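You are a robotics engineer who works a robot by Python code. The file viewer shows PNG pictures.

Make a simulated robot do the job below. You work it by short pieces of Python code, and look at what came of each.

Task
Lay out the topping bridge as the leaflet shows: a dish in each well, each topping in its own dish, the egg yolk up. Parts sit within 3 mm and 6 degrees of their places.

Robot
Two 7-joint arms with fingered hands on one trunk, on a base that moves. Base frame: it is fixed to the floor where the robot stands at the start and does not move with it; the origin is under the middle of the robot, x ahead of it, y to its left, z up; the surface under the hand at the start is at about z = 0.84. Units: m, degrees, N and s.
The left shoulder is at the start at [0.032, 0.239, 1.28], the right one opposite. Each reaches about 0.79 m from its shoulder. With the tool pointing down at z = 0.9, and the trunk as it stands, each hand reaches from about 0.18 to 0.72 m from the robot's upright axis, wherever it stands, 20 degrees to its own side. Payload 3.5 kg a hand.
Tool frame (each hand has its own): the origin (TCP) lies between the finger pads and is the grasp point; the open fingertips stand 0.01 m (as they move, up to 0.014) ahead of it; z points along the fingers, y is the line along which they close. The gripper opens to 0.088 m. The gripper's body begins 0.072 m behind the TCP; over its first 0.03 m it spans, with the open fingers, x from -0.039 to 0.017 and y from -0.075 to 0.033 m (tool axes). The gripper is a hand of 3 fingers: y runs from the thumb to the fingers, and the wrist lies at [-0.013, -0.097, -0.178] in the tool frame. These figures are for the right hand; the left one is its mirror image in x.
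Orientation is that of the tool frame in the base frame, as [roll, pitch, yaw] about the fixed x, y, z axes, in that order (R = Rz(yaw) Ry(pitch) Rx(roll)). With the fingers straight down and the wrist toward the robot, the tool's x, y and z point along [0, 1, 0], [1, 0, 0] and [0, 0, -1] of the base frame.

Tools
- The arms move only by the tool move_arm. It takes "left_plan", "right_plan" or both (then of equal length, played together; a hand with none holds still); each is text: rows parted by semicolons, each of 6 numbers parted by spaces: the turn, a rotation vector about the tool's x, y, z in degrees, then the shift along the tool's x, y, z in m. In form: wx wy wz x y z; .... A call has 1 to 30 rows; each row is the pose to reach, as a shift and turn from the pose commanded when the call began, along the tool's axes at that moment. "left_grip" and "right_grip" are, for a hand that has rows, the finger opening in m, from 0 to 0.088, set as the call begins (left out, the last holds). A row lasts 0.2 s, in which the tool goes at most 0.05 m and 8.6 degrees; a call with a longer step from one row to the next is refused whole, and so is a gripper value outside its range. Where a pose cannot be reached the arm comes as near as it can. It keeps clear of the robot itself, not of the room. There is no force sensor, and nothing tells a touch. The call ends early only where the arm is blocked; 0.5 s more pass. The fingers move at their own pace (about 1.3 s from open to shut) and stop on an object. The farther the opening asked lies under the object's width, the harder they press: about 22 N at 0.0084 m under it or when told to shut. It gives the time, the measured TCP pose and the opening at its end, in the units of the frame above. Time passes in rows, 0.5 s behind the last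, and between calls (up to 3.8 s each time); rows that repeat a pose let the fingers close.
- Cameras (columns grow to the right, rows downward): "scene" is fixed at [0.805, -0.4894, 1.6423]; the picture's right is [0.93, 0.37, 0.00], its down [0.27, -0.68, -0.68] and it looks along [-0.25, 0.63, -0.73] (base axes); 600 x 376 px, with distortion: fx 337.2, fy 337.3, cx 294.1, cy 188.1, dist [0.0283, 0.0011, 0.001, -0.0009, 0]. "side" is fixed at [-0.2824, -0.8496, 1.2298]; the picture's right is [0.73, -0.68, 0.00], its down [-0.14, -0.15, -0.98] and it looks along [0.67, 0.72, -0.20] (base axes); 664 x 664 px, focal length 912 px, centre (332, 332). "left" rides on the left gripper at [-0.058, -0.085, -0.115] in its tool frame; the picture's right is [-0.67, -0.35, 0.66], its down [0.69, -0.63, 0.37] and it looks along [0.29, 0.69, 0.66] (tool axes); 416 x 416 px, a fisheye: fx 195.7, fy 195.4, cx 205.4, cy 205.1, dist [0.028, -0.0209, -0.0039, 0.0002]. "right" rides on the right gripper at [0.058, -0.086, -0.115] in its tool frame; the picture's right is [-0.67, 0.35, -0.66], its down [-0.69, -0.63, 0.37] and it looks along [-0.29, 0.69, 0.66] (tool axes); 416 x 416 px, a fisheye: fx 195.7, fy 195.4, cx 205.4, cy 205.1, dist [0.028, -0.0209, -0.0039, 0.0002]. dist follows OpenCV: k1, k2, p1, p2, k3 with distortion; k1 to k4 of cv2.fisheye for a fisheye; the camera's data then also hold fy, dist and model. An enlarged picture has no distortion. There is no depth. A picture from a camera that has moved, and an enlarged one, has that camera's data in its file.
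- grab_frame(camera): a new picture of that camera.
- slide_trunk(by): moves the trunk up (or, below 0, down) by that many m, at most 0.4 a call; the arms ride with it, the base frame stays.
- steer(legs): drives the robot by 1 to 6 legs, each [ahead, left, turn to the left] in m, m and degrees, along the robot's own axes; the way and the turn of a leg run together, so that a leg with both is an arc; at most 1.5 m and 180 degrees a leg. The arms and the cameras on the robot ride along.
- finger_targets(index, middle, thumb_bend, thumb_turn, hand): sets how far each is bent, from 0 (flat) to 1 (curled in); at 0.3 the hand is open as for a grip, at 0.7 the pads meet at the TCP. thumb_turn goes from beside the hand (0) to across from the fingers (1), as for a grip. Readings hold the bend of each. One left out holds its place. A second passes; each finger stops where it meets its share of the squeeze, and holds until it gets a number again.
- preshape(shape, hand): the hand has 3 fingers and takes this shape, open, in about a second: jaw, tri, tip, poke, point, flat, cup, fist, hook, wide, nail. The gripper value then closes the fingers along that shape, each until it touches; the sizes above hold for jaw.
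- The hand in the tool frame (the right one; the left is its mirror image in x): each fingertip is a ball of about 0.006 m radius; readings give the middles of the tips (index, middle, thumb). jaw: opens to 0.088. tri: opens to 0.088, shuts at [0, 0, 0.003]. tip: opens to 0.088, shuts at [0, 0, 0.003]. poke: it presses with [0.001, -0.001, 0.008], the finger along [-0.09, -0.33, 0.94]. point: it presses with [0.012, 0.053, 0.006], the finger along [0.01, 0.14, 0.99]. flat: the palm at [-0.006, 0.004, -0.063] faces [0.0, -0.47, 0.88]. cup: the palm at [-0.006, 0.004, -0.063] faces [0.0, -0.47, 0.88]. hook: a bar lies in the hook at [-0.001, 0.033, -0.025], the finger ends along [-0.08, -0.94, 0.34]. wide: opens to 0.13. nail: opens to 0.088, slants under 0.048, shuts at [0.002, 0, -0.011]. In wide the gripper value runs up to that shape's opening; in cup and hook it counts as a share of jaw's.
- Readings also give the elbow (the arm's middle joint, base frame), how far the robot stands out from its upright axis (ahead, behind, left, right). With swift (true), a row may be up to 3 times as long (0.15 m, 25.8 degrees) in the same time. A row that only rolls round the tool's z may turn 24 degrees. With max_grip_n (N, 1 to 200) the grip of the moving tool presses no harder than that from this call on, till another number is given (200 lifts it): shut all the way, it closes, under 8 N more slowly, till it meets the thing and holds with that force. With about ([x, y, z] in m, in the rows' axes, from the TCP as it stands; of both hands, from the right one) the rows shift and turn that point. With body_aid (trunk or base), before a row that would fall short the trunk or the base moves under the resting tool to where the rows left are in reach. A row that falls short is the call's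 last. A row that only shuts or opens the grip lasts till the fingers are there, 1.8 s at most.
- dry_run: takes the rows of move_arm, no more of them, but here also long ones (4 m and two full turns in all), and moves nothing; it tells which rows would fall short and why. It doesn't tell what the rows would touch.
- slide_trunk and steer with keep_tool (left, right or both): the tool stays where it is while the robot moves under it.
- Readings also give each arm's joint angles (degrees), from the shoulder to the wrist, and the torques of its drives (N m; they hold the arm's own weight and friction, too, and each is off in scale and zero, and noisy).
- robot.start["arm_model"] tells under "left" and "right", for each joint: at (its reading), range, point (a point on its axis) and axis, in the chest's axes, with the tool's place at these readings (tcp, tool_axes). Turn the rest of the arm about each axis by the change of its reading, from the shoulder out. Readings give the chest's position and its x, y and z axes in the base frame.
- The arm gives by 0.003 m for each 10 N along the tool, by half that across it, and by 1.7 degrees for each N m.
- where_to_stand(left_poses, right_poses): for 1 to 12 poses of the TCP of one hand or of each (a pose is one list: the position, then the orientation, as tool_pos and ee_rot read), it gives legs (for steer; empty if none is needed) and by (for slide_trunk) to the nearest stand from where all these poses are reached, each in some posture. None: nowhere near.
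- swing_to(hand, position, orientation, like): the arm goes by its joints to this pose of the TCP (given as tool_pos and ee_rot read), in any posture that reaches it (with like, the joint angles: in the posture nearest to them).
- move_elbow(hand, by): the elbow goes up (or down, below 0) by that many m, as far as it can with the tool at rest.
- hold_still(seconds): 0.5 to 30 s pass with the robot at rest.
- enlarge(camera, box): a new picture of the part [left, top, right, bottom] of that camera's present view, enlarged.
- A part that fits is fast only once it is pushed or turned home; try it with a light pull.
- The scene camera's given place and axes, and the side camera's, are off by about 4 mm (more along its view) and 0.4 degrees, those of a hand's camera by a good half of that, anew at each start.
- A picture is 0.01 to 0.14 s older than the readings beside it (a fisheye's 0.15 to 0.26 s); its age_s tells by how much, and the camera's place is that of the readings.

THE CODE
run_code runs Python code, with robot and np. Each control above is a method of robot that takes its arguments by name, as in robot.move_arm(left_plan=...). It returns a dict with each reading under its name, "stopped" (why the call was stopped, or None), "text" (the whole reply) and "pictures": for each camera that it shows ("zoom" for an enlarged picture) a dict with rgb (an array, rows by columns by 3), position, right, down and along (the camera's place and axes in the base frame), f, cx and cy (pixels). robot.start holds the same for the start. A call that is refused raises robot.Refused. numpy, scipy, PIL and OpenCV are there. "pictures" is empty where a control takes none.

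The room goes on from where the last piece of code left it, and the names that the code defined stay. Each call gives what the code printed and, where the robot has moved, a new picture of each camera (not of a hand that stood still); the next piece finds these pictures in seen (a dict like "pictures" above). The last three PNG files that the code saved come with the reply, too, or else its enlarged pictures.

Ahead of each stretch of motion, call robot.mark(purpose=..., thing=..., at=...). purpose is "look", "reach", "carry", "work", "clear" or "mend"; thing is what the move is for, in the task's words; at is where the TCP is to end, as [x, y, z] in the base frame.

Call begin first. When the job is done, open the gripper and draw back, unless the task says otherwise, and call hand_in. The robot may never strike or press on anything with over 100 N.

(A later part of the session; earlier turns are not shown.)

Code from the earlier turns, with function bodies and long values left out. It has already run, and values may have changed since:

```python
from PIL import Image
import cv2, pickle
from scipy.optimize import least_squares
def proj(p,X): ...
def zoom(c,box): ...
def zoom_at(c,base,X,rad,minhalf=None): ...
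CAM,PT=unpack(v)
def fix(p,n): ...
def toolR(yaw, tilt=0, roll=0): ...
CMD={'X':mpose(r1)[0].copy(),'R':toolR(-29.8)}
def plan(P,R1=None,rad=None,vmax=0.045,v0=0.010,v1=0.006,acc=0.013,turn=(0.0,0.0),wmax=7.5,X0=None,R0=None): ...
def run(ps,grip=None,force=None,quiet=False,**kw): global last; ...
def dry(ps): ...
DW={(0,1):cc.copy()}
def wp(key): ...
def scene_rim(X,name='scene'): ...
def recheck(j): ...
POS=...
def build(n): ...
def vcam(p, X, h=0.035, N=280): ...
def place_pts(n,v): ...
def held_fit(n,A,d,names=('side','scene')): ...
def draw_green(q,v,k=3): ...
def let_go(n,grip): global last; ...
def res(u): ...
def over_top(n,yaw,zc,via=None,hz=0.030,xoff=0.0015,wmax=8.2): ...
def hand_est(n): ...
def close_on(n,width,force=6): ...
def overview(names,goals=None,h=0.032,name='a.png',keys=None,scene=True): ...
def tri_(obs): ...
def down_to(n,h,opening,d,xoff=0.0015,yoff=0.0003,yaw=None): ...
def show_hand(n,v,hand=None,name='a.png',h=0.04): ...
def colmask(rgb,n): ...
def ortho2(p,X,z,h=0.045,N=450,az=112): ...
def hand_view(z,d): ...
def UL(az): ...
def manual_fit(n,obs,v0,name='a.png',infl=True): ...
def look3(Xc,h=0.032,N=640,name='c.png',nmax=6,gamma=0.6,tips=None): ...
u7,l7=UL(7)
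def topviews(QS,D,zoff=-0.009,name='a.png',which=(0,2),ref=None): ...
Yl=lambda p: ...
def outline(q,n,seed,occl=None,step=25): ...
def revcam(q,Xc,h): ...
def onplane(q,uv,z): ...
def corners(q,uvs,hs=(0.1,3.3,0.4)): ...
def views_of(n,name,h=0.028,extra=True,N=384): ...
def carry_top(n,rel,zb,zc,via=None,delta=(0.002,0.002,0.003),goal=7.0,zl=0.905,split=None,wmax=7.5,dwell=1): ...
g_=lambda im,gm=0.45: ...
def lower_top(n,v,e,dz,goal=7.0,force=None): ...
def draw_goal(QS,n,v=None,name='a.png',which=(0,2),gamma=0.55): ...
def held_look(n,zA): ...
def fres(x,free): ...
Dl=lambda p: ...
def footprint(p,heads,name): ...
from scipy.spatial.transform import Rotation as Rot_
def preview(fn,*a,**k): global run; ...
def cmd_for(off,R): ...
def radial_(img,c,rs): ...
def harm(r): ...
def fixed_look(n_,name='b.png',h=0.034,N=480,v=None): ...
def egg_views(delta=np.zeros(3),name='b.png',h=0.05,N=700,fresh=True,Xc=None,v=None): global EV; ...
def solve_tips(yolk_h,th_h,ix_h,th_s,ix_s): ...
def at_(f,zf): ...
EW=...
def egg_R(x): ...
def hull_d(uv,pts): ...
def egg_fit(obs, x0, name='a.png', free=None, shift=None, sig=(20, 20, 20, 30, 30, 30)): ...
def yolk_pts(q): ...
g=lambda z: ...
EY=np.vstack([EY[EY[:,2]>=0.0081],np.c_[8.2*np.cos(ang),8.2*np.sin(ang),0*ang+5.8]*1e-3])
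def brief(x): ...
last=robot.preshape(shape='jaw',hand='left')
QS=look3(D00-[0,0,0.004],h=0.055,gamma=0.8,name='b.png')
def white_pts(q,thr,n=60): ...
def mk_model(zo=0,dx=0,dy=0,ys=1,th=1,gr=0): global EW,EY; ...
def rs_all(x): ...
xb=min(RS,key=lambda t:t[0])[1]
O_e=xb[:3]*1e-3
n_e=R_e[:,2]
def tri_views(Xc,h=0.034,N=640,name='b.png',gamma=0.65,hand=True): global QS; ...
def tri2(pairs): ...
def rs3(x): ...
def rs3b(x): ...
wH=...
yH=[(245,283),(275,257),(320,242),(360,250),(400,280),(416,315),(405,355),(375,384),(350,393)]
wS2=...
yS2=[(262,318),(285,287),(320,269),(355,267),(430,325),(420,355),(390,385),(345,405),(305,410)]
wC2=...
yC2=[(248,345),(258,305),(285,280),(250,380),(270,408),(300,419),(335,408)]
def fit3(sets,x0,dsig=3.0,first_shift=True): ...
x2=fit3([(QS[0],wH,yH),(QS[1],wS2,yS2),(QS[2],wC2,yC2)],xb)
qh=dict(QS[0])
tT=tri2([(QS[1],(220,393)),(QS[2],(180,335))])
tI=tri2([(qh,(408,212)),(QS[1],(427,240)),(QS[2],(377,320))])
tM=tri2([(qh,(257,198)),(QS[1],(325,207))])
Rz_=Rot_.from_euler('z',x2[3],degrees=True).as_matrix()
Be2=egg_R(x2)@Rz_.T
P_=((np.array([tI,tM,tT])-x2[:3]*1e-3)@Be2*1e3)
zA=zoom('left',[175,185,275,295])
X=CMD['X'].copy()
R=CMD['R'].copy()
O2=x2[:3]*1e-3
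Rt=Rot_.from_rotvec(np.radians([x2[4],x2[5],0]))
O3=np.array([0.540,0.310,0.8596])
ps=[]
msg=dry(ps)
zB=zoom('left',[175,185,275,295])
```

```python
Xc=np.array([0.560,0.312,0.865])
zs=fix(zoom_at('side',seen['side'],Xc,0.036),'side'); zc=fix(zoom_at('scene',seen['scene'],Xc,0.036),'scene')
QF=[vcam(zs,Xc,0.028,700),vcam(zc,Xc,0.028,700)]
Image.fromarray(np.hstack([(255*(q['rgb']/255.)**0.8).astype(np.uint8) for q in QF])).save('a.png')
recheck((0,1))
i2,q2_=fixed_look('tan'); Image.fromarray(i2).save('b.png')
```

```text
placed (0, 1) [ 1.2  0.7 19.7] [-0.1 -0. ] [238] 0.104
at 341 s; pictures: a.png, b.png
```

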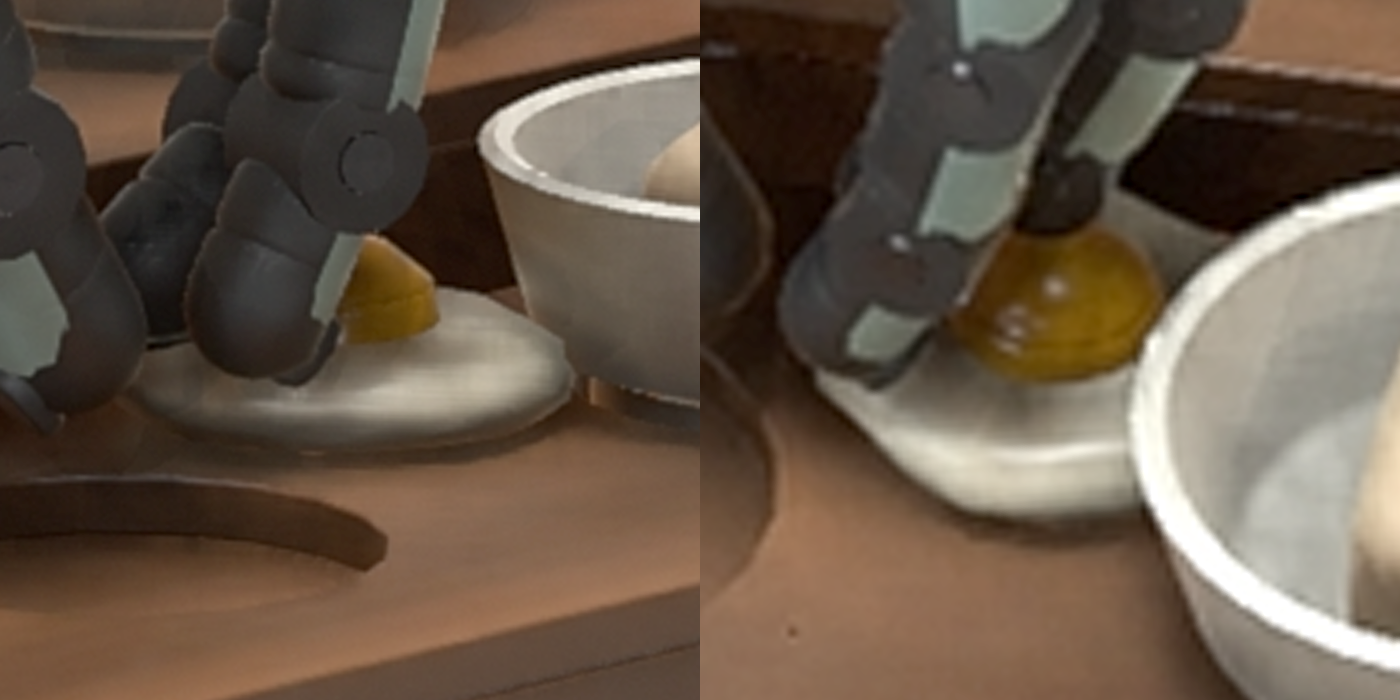

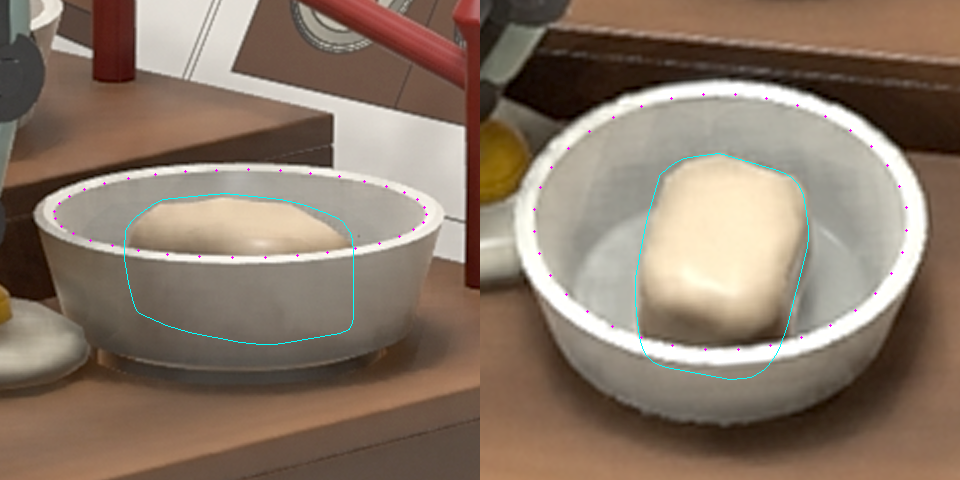

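```python
wS=[(135,385),(160,415),(220,440),(310,451),(420,448),(500,434),(550,408),(571,380),(567,345),(530,318),(480,295),(445,290)]
yS=[(380,236),(410,256),(432,278),(439,310),(435,330),(400,340),(360,343)]
wC=[(118,385),(160,425),(215,478),(265,510),(340,522),(420,515),(420,188),(470,215),(520,232)]
yC=[(252,325),(275,355),(320,376),(365,381),(420,368),(461,300),(450,265),(415,236)]
for y0_ in (-50,-25,0):
    x3=fit3([(QF[0],wS,yS),(QF[1],wC,yC)],np.r_[560,312,859.1,y0_,0,0],first_shift=False)
C0=(PT[('w',(0,0))]+PT[('w',(0,1))])/2
def toUL(X): return np.array([(X-C0)@u7,(X-C0)@l7,X[2]-C0[2]])*1e3 if len(u7)==3 else np.array([(X-C0)[:2]@u7,(X-C0)[:2]@l7,X[2]-C0[2]])*1e3
U3=np.r_[u7[:2],0]; L3=np.r_[l7[:2],0]
def frUL(u,l,z=0): return C0+(u*U3+l*L3+np.array([0,0,z]))*1e-3
print(C0,toUL(x3[:3]*1e-3),toUL(DW[(0,1)]),toUL(PT[('w',(0,0))]))
# step edges and hole radius from the scene view
zc=fix(zoom_at('scene',seen['scene'],frUL(-10,0),0.085),'scene')
o_=ortho2(zc,frUL(-10,0),C0[2],h=0.075,N=900,az=97)
o_=(255*(o_/255.)**0.7).astype(np.uint8).copy()
for u_ in range(-80,70,10):
    for l_ in range(-60,61,10): cv2.circle(o_,(int(450+(u_+10)*6),int(450-l_*6)),2 if (u_ or l_) else 5,(0,255,255),-1)
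Image.fromarray(o_).save('a.png')
```

```text
cost 31.4 n 42 [560.  314.1 861.2 -18.1   1.1   0.2   0.    0.    0. ] sd [0.1 0.2 0.1 3.8 0.7 0.5 3.  3.  3. ]
cost 31.1 n 42 [560.  314.1 861.2 -17.5   1.1   0.2   0.    0.    0. ] sd [0.1 0.2 0.1 3.7 0.6 0.5 3.  3.  3. ]
cost 31.2 n 42 [560.  314.1 861.2 -17.5   1.1   0.2   0.    0.    0. ] sd [0.1 0.2 0.1 3.7 0.6 0.5 3.  3.  3. ]
[0.5604 0.295  0.8591] [ 1.8679 18.9487  2.1255] [40.4086  0.5527 19.6724] [-39.1305   0.012    0.    ]
at 341 s; pictures: a.png
```

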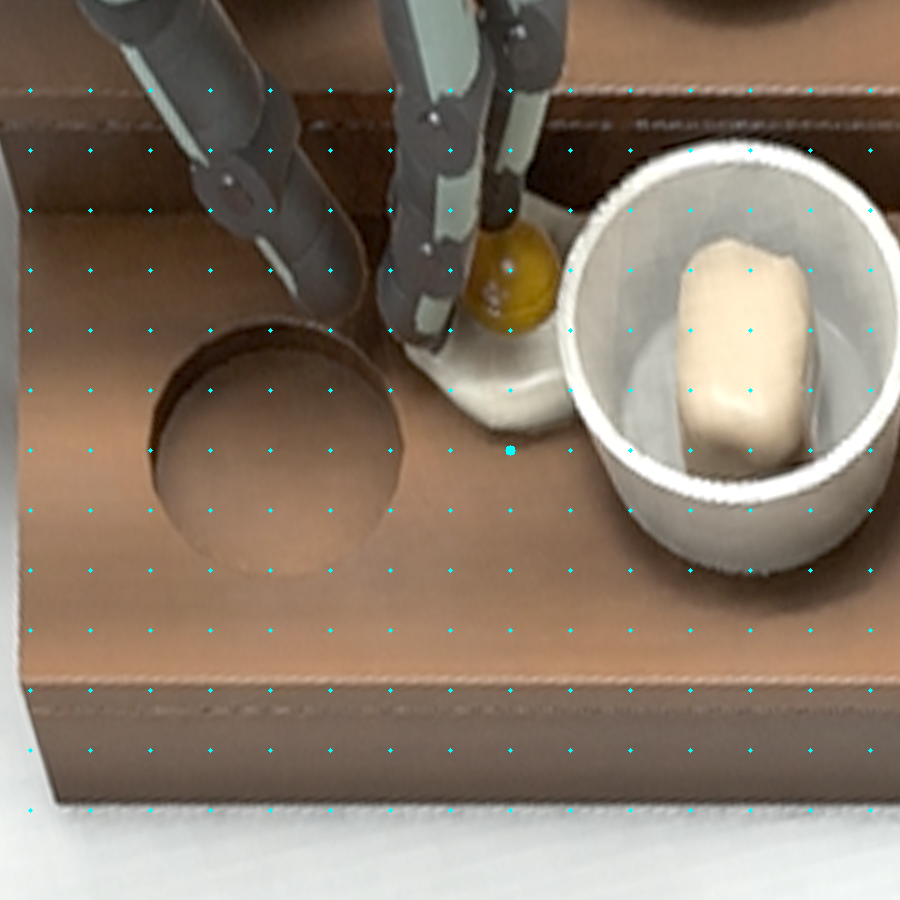

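```python
X=CMD['X'].copy(); R=CMD['R'].copy()
Rp_=toolR(25); Xh=frUL(11.5,30,38)
ps=plan([X+[-0.002,0,0.018],Xh],R1=Rp_,rad=[0.01],v0=0.006,v1=0.006,acc=0.008,turn=(0.012,0.0))
for X_,R_ in ps: print(np.round(toUL(X_),1))
msg=dry(ps); print(msg); assert msg.startswith('every')
robot.mark(purpose='mend',thing='fallen egg, to slide it out of the nook',at=[float(x) for x in frUL(11.5,30,14)])
run(ps)
last=robot.preshape(shape='poke',hand='left'); print(last['left_fingertips'],last['left_bend'])
T_=tri_views(frUL(6,24,22),h=0.04)
```

```text
[-21.2  18.   25.4]
[-14.4  20.8  34.7]
[-5.7 23.9 35.9]
[ 3.2 27.1 37. ]
[11.5 30.  38. ]
every row is in reach
t 342.6 rows 5 cmd [0.5682 0.3262 0.8971] err mm [-1.1 -3.9  1.3] deg [ 0.4   0.08 -0.  ] w 0.0031 q [-37.5, 22.1, 44.8, 129.6, 50.0, -94.9, 71.0] elbow [0.2054, 0.3634, 1.0119]
[[-0.0012, 0.0073, 0.0043], [0.008, -0.0028, -0.0348], [-0.0105, 0.0015, -0.0323]] [0.64, 0.89, 1.0, 0.93]
at 344 s; pictures: scene, left, side, b.png
```

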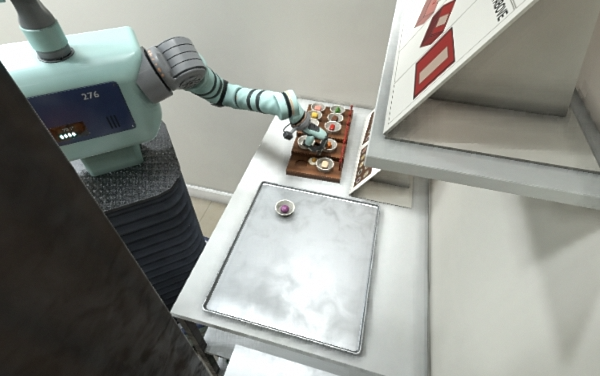

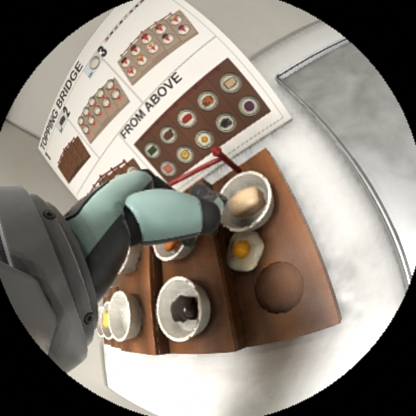

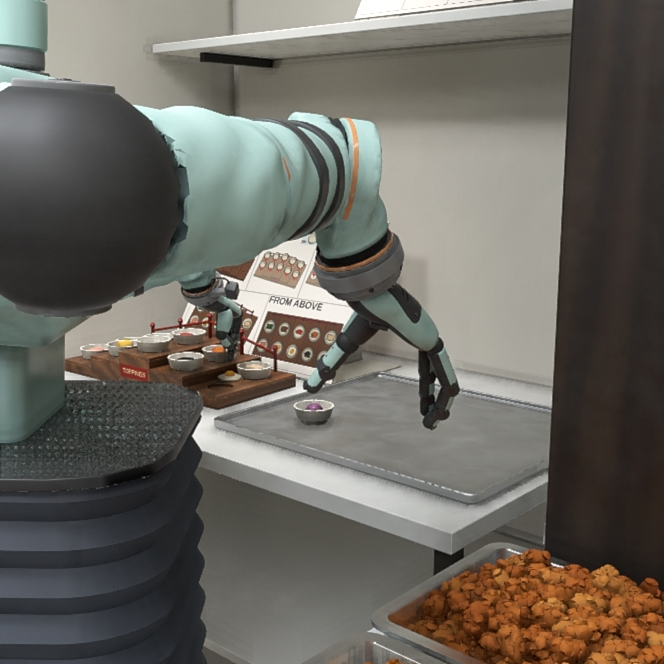

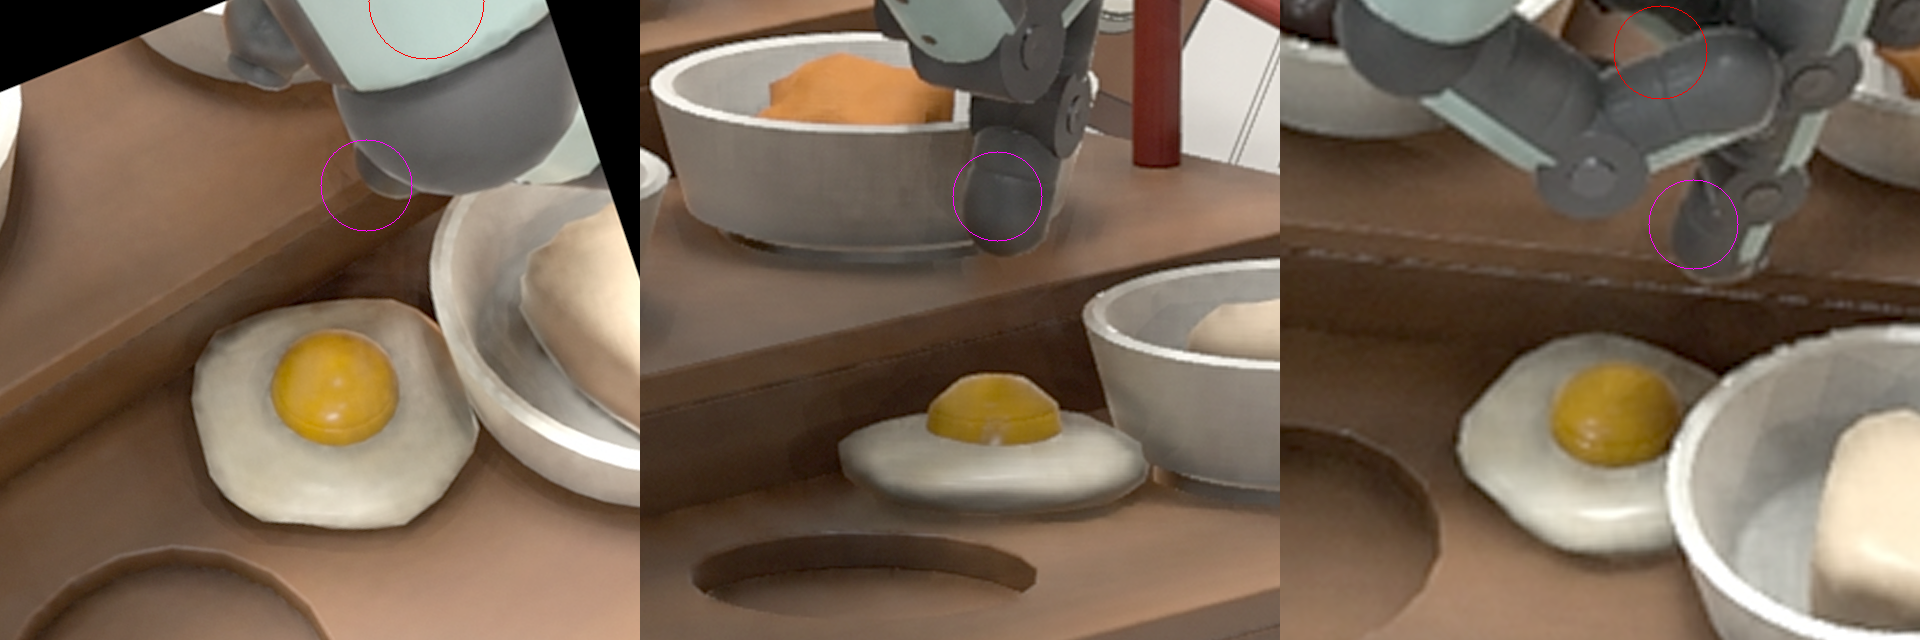

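```python
DW_old={k:v_.copy() for k,v_ in DW.items()}
print(last['text'][:900])
Xb=(PT[('w',(2,0))]+PT[('w',(2,1))])/2
for k in DW:
    if k==(0,0): continue
    try:
        r_=scene_rim(DW[k]+np.array([0.002,0,0])); print(k,[np.round(a,4) if isinstance(a,np.ndarray) else a for a in r_[:2]], np.round((r_[0]-DW[k])*1e3,1))
    except Exception as ex: print(k,'ERR',ex)
zs=zoom('side',[40,250,340,450]); zc=zoom('scene',[240,70,400,200])
Image.fromarray(cv2.resize(zs['rgb'],None,fx=2,fy=2)).save('a.png'); Image.fromarray(cv2.resize(zc['rgb'],None,fx=2,fy=2)).save('b.png')
```

```text
time_s: 344.2
left_tool_pos: [0.5666, 0.3238, 0.8987]
left_ee_rot: [-179.9, 0.0, 115.1]
left_width: 0.0
left_shape: poke
left_bend: [0.64, 0.89, 1.0, 0.93]
left_fingertips: [[-0.0012, 0.0073, 0.0043], [0.008, -0.0028, -0.0348], [-0.0105, 0.0015, -0.0323]]
left_joint angles: [-37.6, 22.1, 44.9, 129.5, 50.1, -94.6, 70.7]
left_joint torques: [-5.11, 5.38, 3.73, 3.89, -0.02, 0.13, -0.1]
left_elbow: [0.201, 0.3615, 1.0127]
right_tool_pos: [0.2267, -0.3449, 1.0319]
right_ee_rot: [-163.2, -20.0, 50.7]
right_width: 0.088
right_shape: jaw
right_bend: [0.3, 0.3, 0.3, 0.97]
right_fingertips: [[0.0051, 0.0493, 0.0022], [-0.0092, 0.05, 0.0032], [-0.0008, -0.0503, 0.001]]
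right_joint angles: [57.7, 74.2, -53.2, 138.6, 93.7, -78.5, 100.3]
right_joint torques: [8.85, 4.95, 4.95, 0.5, -0.18, 0.24, 0.07]
right_elbow: [-0.1152, -0.5073, 1.2161]
trunk travel left (down, up): [-0.301, 0.154]
robot x, y, head
(0, 1) [array([0.6071, 0.3038, 0.8788]), array([ 0.0583, -0.1398])] [6.7 3.3 0. ]
(4, 1) [array([0.5599, 0.6134, 0.8788]), array([0.3026, 0.0154])] [-0.8  3.6  0. ]
(4, 0) [array([0.4842, 0.6017, 0.8788]), array([0.0128, 0.2411])] [1.5 1.  0. ]
(3, 1) [array([0.5722, 0.5343, 0.8968]), array([0.3414, 0.0325])] [2.3 3.  0. ]
(3, 0) [array([0.4943, 0.523 , 0.8968]), array([0.104 , 0.1241])] [1.6 0.6 0. ]
(2, 1) [array([0.5844, 0.4583, 0.9149]), array([ 0.2705, -0.0689])] [3.  2.6 0. ]
(2, 0) [array([0.5061, 0.4448, 0.9149]), array([ 2.4517, -2.0304])] [ 3.4 -1.   0. ]
(1, 1) [array([0.5936, 0.3801, 0.8968]), array([-0.0116,  0.2134])] [4.1 3.7 0. ]
(1, 0) [array([0.5178, 0.3686, 0.8968]), array([-0.095 ,  0.0665])] [5.  1.4 0. ]
at 344 s; pictures: a.png, b.png
```

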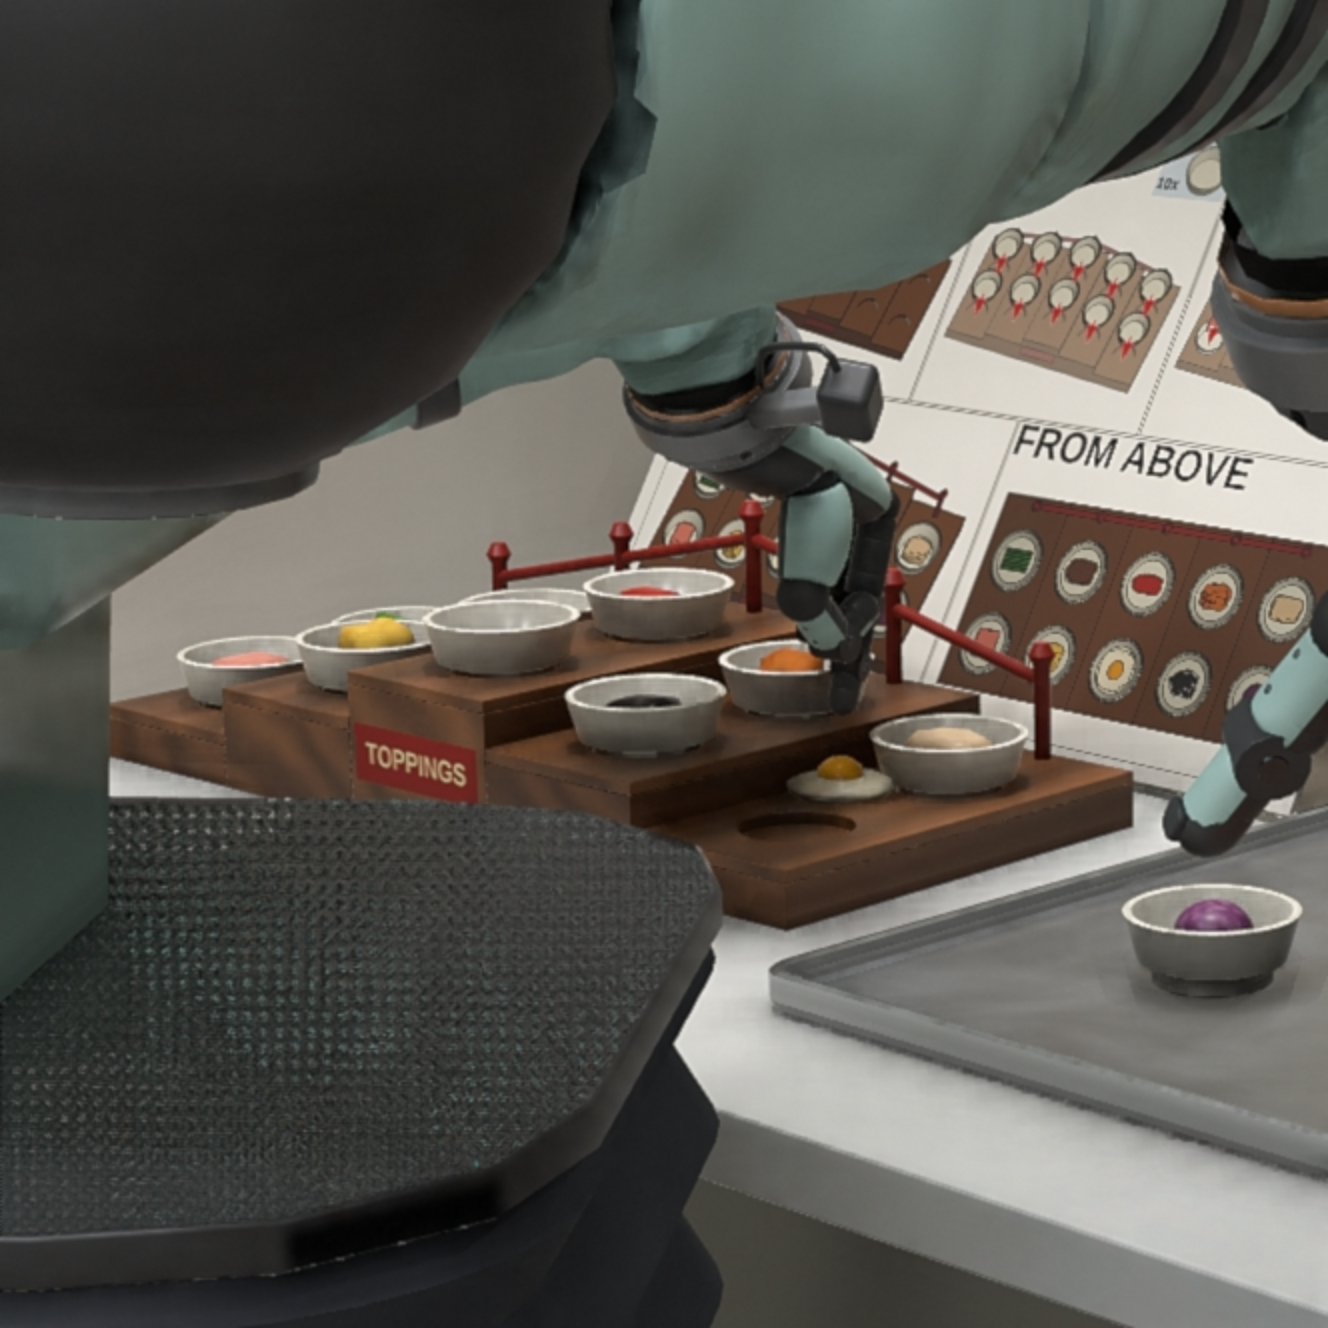

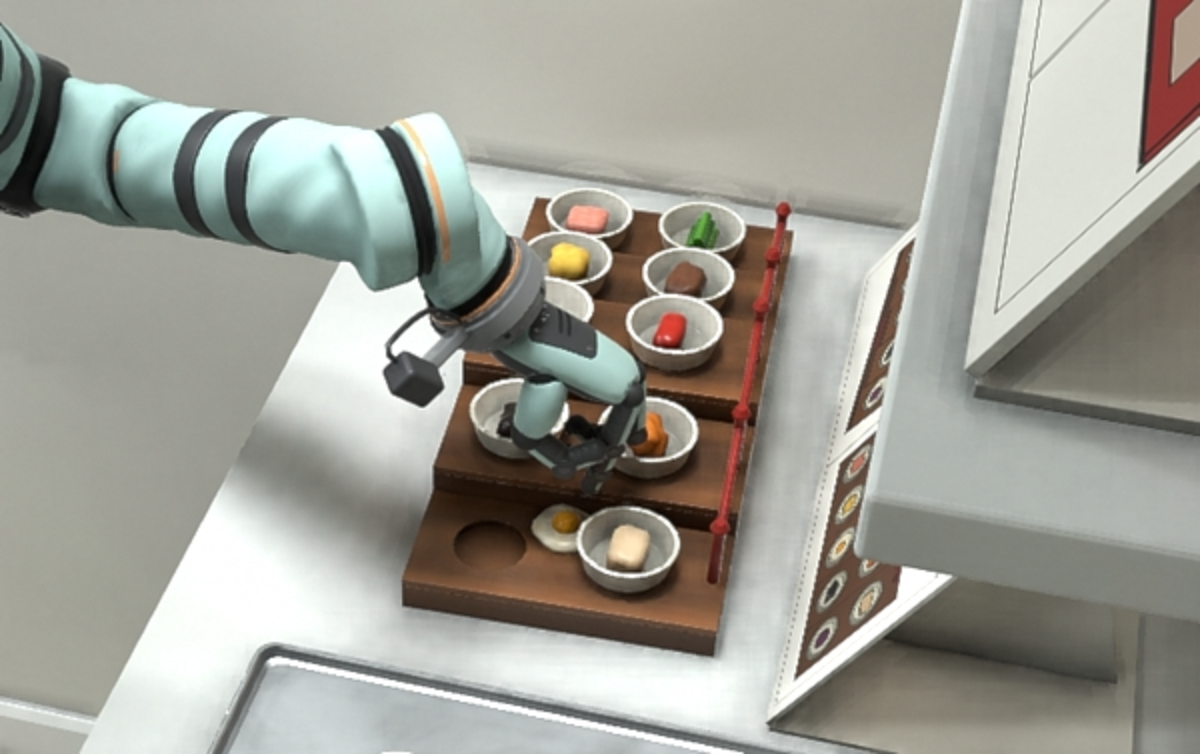

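```python
NEW={}
for k in DW:
    if k in((0,0),): continue
    NEW[k]=scene_rim(DW[k]+np.array([0.002,0.002,0]))[0]
ks=[k for k in NEW if k!=(2,0)]
A_=np.array([DW_old[k][:2] for k in ks]); B_=np.array([NEW[k][:2] for k in ks]); ca,cb=A_.mean(0),B_.mean(0)
H_=(A_-ca).T@(B_-cb); thb=np.arctan2(H_[0,1]-H_[1,0],H_[0,0]+H_[1,1]); R2=np.array([[np.cos(thb),-np.sin(thb)],[np.sin(thb),np.cos(thb)]])
Tb=lambda X: np.r_[R2@(X[:2]-ca)+cb,X[2]]
print('turn',np.degrees(thb))
for k in NEW: print(k,np.round((NEW[k]-Tb(DW_old[k]))*1e3,1),'vs well',np.round((NEW[k]-Tb(PT[('w',k)]))*1e3,1))
PT_old={k:np.array(v_).copy() for k,v_ in PT.items()}
for k in DW:
    PT[('w',k)]=Tb(PT_old[('w',k)])
    DW[k]=NEW[k] if (k in NEW and k!=(2,0)) else Tb(DW_old[k])
    if ('p',k) in PT: PT[('p',k)]=DW[k].copy()
YB=7+np.degrees(thb)
U3=np.array([np.cos(np.radians(YB)),np.sin(np.radians(YB)),0]); L3=np.array([-U3[1],U3[0],0]); u7=U3[:len(u7)]; l7=L3[:len(l7)]
C0=(PT[('w',(0,0))]+PT[('w',(0,1))])/2
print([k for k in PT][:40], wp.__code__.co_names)
ims=[]
for n_ in ('green','brown','red','orange','tan','pink','yellow','black'):
    Dk_=DW[POS[n_]]; Xc_=Dk_-[0,0,0.004]
    q=vcam(fix(zoom_at('scene',seen['scene'],Xc_,0.044),'scene'),Xc_,0.033,440); im=(255*(q['rgb']/255.)**0.8).astype(np.uint8).copy()
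    cv2.polylines(im,[cv2.convexHull(proj(q,place_pts(n_,np.r_[(Dk_-[0,0,0.0153])*1e3,YB,0,0])).round().astype(np.int32))],True,(0,255,255),1); ims.append(im)
Image.fromarray(np.vstack([np.hstack(ims[:4]),np.hstack(ims[4:])])).save('a.png')
```

```text
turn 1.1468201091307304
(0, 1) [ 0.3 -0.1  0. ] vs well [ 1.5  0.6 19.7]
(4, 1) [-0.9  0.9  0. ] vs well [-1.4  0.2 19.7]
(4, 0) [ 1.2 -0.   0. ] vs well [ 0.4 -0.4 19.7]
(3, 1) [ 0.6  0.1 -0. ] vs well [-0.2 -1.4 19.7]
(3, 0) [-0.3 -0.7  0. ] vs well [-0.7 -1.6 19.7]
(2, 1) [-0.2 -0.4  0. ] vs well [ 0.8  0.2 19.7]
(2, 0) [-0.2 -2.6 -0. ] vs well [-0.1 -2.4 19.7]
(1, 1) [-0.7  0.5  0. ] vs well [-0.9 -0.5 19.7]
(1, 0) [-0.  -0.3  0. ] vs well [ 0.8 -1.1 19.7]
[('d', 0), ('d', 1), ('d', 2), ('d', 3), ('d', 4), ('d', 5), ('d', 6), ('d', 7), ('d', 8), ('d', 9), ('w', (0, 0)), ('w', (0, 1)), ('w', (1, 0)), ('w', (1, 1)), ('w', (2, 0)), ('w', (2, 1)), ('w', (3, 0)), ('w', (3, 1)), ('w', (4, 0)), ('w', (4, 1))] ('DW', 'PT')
at 344 s; pictures: a.png
```

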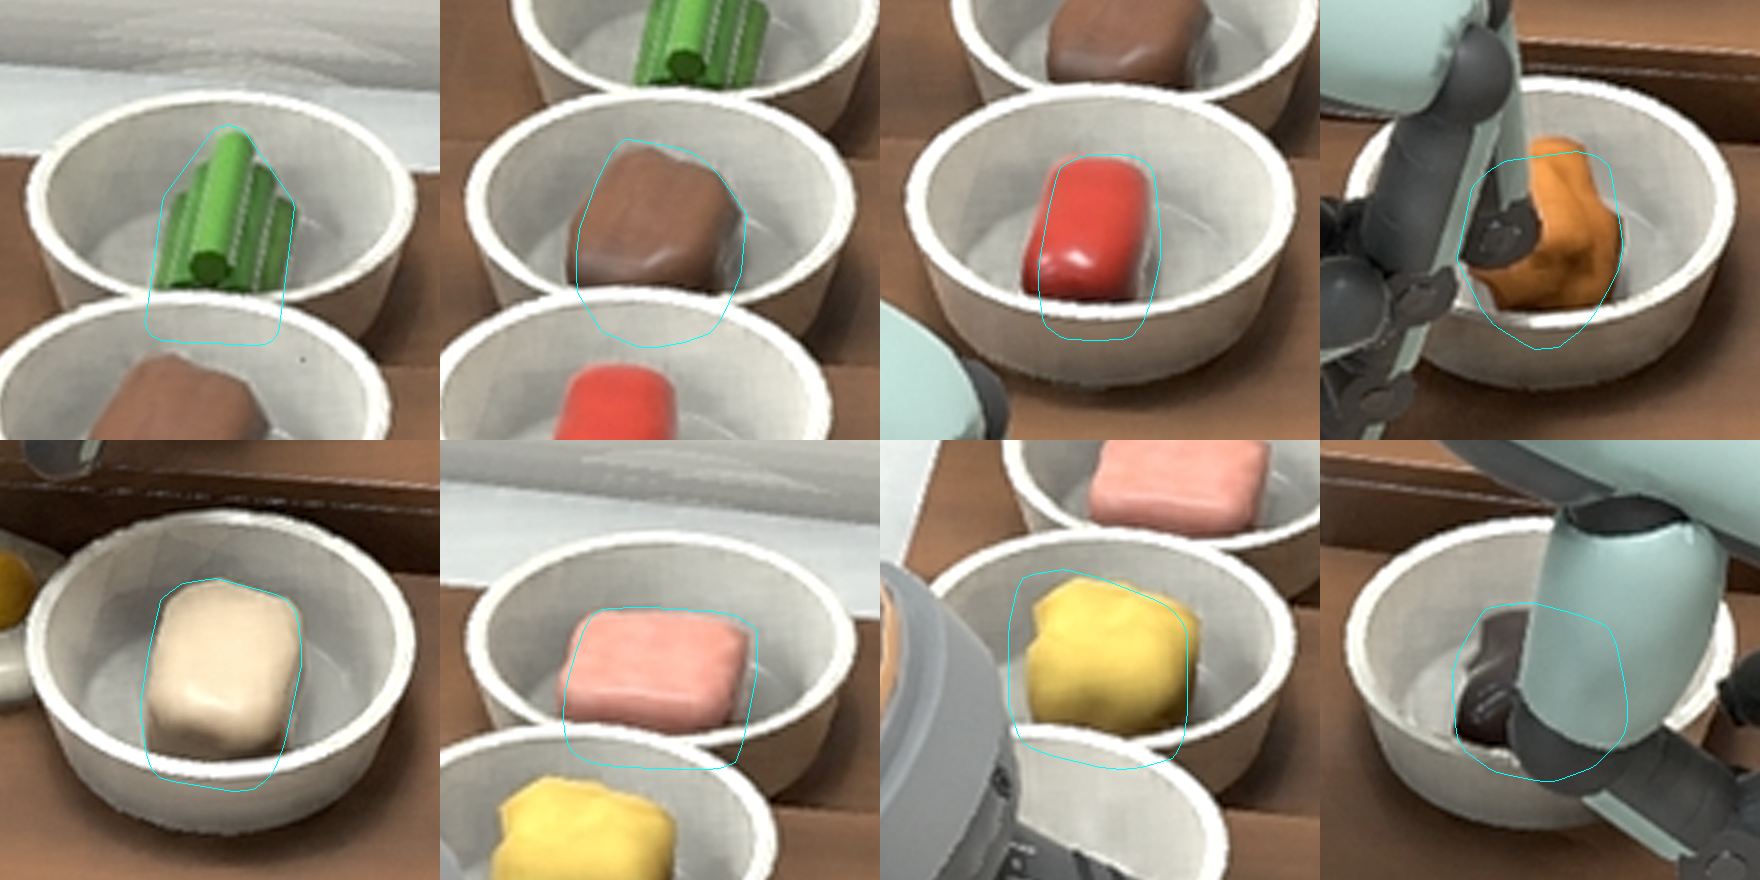

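```python
wH=[(195,368),(215,330),(270,311),(330,299),(390,299),(430,320),(477,425),(474,455),(440,490),(405,525),(345,530),(260,520),(215,490),(198,440),(193,400)]
yH=[(272,385),(285,352),(310,333),(340,329),(375,340),(396,370),(398,400),(385,428),(350,444),(315,441),(285,422)]
wS=[(200,445),(225,425),(280,413),(425,412),(470,427),(500,445),(508,468),(480,492),(420,509),(350,513),(280,504),(230,488),(203,468)]
yS=[(287,415),(295,398),(325,377),(355,373),(385,377),(412,397),(421,420),(415,438),(380,444),(340,445),(295,436)]
wC=[(180,430),(205,395),(245,352),(300,335),(350,337),(400,360),(435,375),(182,470),(215,505),(255,540),(310,553),(380,553)]
yC=[(271,415),(280,385),(305,366),(340,362),(375,373),(397,400),(280,445),(310,463),(345,466),(380,455)]
for y0_ in (-40,-15):
    x3=fit3([(QS[0],wH,yH),(QS[1],wS,yS),(QS[2],wC,yC)],np.r_[565,317,860,y0_,0,0])
print('egg UL',toUL(x3[:3]*1e-3),'tan',toUL(DW[(0,1)]))
tI=tri2([(QS[1],(365,213)),(QS[2],(435,237))]); print('tip UL',toUL(tI),'real-meas',(tI-T_[0])*1e3, 'real-cmd',(tI-CMD['X']-CMD['R']@np.array(last['left_fingertips'][0]))*1e3)
zc=fix(zoom_at('scene',seen['scene'],frUL(-10,0),0.085),'scene')
o_=ortho2(zc,frUL(-10,0),C0[2],h=0.075,N=900,az=90+YB)
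o_=(255*(o_/255.)**0.7).astype(np.uint8).copy()
for u_ in range(-80,70,10):
    for l_ in range(-60,61,10): cv2.circle(o_,(int(450+(u_+10)*6),int(450-l_*6)),2 if (u_ or l_) else 5,(0,255,255),-1)
cv2.circle(o_,(int(450+(-39.13+10)*6),450),126,(255,0,255),1)
Image.fromarray(o_).save('a.png')
```

```text
cost 36.5 n 78 [566.3 316.1 861.3 -22.7   0.1   0.5   2.2  -0.7  -0.7] sd [0.1 0.1 0.1 1.3 0.3 0.3 0.2 0.4 0.6]
cost 36.4 n 78 [566.3 316.1 861.3 -22.7   0.1   0.5   2.2  -0.7  -0.7] sd [0.1 0.1 0.1 1.3 0.3 0.3 0.2 0.4 0.6]
egg UL [ 2.0892 18.3231  2.1583] tan [40.7239  0.374  19.6724]
tip UL [13.3221 28.0412 32.5328] real-meas [ 2.3768  1.5491 -2.743 ] real-cmd [ 0.7652 -0.8691 -1.1672]
at 344 s; pictures: a.png
```

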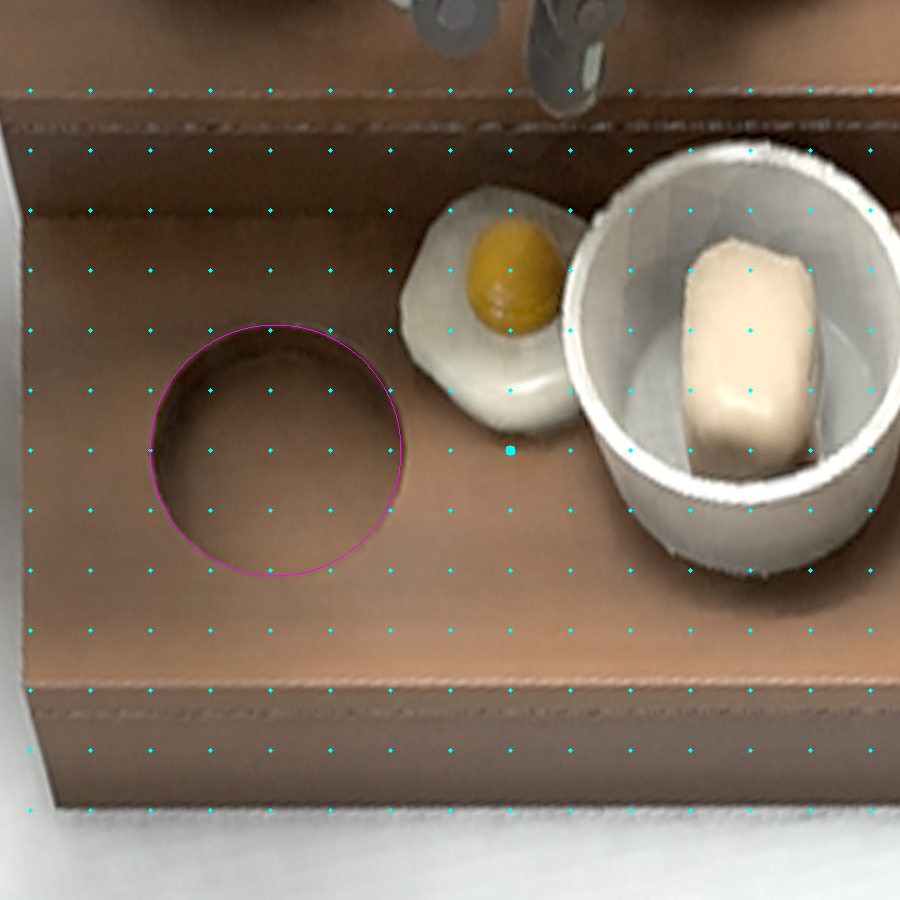

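```python
Xc=frUL(-18,5,0)
q=vcam(fix(zoom_at('side',seen['side'],Xc,0.05),'side'),Xc,0.042,1100); im=(255*(q['rgb']/255.)**0.6).astype(np.uint8).copy()
th_=np.radians(np.arange(0,360,6))
for dz,col in ((0,(0,255,255)),(2,(255,0,255))):
    for u_ in proj(q,PT[('w',(0,0))]+np.c_[0.021*np.cos(th_),0.021*np.sin(th_),0*th_+dz*1e-3]): cv2.circle(im,(int(u_[0]),int(u_[1])),1,col,-1)
for M_ in (EW,EY): cv2.polylines(im,[cv2.convexHull(proj(q,x3[:3]*1e-3+M_@egg_R(x3).T).round().astype(np.int32))],True,(0,200,255),1)
zz_=zoom('side',[210,360,250,400])
Image.fromarray(im[250:850]).save('a.png'); Image.fromarray((255*(cv2.resize(zz_['rgb'],None,fx=1.5,fy=1.5)/255.)**0.55).astype(np.uint8)).save('b.png')
```

```text
at 344 s; pictures: a.png, b.png
```

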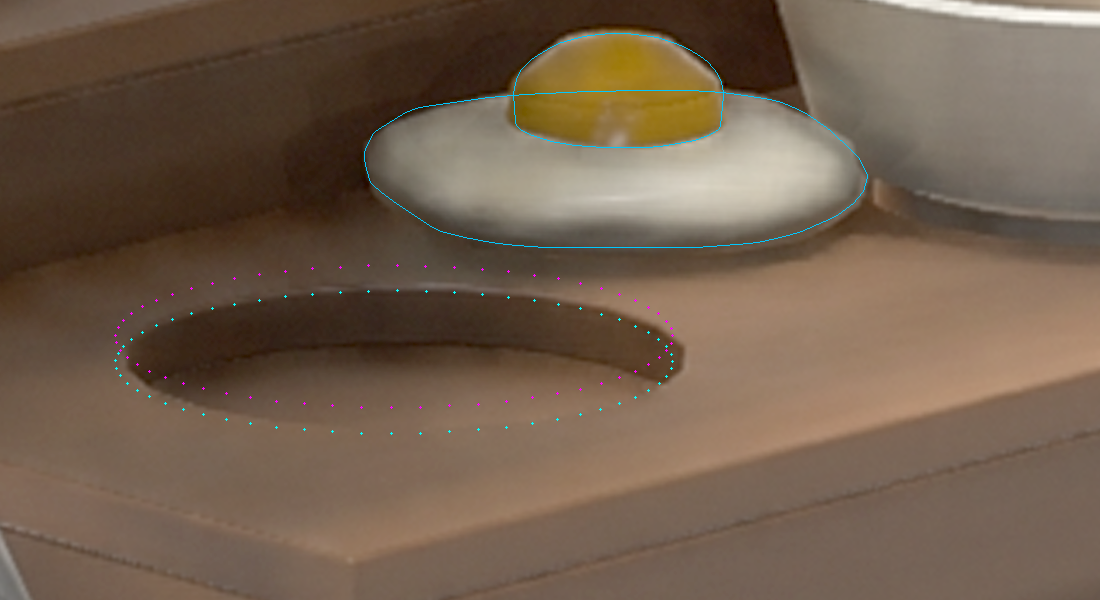

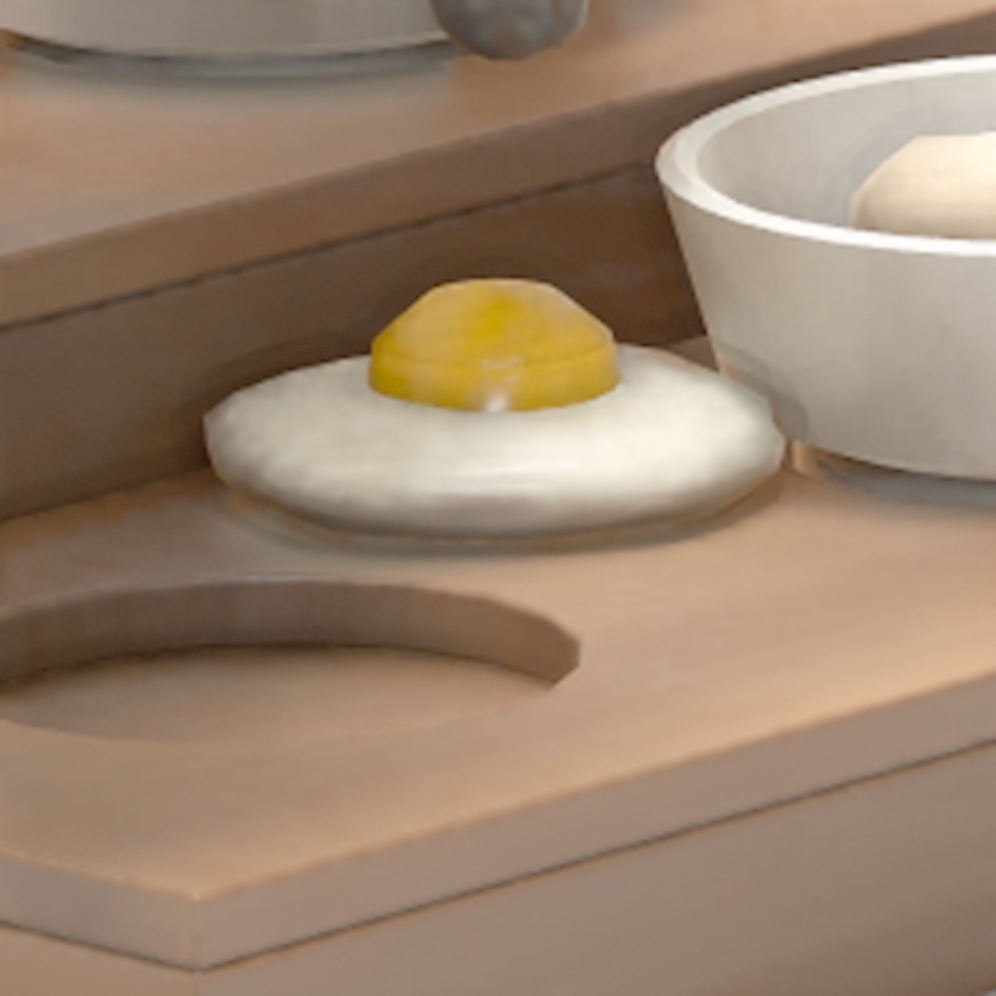

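```python
R=CMD['R'].copy(); off_=CMD['X']-tI    # cmd minus real tip
E0=toUL(x3[:3]*1e-3)[:2]; dpush=np.array([np.cos(np.radians(234)),np.sin(np.radians(234))])
def tipcmd(ul,h): return frUL(ul[0],ul[1],h)+off_
S0=E0-15.3*dpush; print(S0)
ps=[(tipcmd(S0,h),R) for h in (25,18,14.6,13.4)]+[(tipcmd(S0+s_*dpush,13.3),R) for s_ in (2,6,10.5,14,16)]
msg=dry(ps); print(msg); assert msg.startswith('every')
robot.mark(purpose='mend',thing='fallen egg, slid out of the nook',at=[float(x) for x in ps[-1][0]])
run(ps)
T_=tri_views(frUL(-5,8,9),h=0.036)
```

```text
[11.0823 30.701 ]
every row is in reach
t 346.6 rows 9 cmd [0.5581 0.3144 0.8779] err mm [-1.5 -2.1  0.3] deg [0.05 0.13 0.1 ] w 0.0 q [-37.5, 18.6, 41.6, 130.0, 44.9, -92.0, 69.8] elbow [0.1892, 0.353, 1.0082]
at 347 s; pictures: scene, left, side, b.png
```

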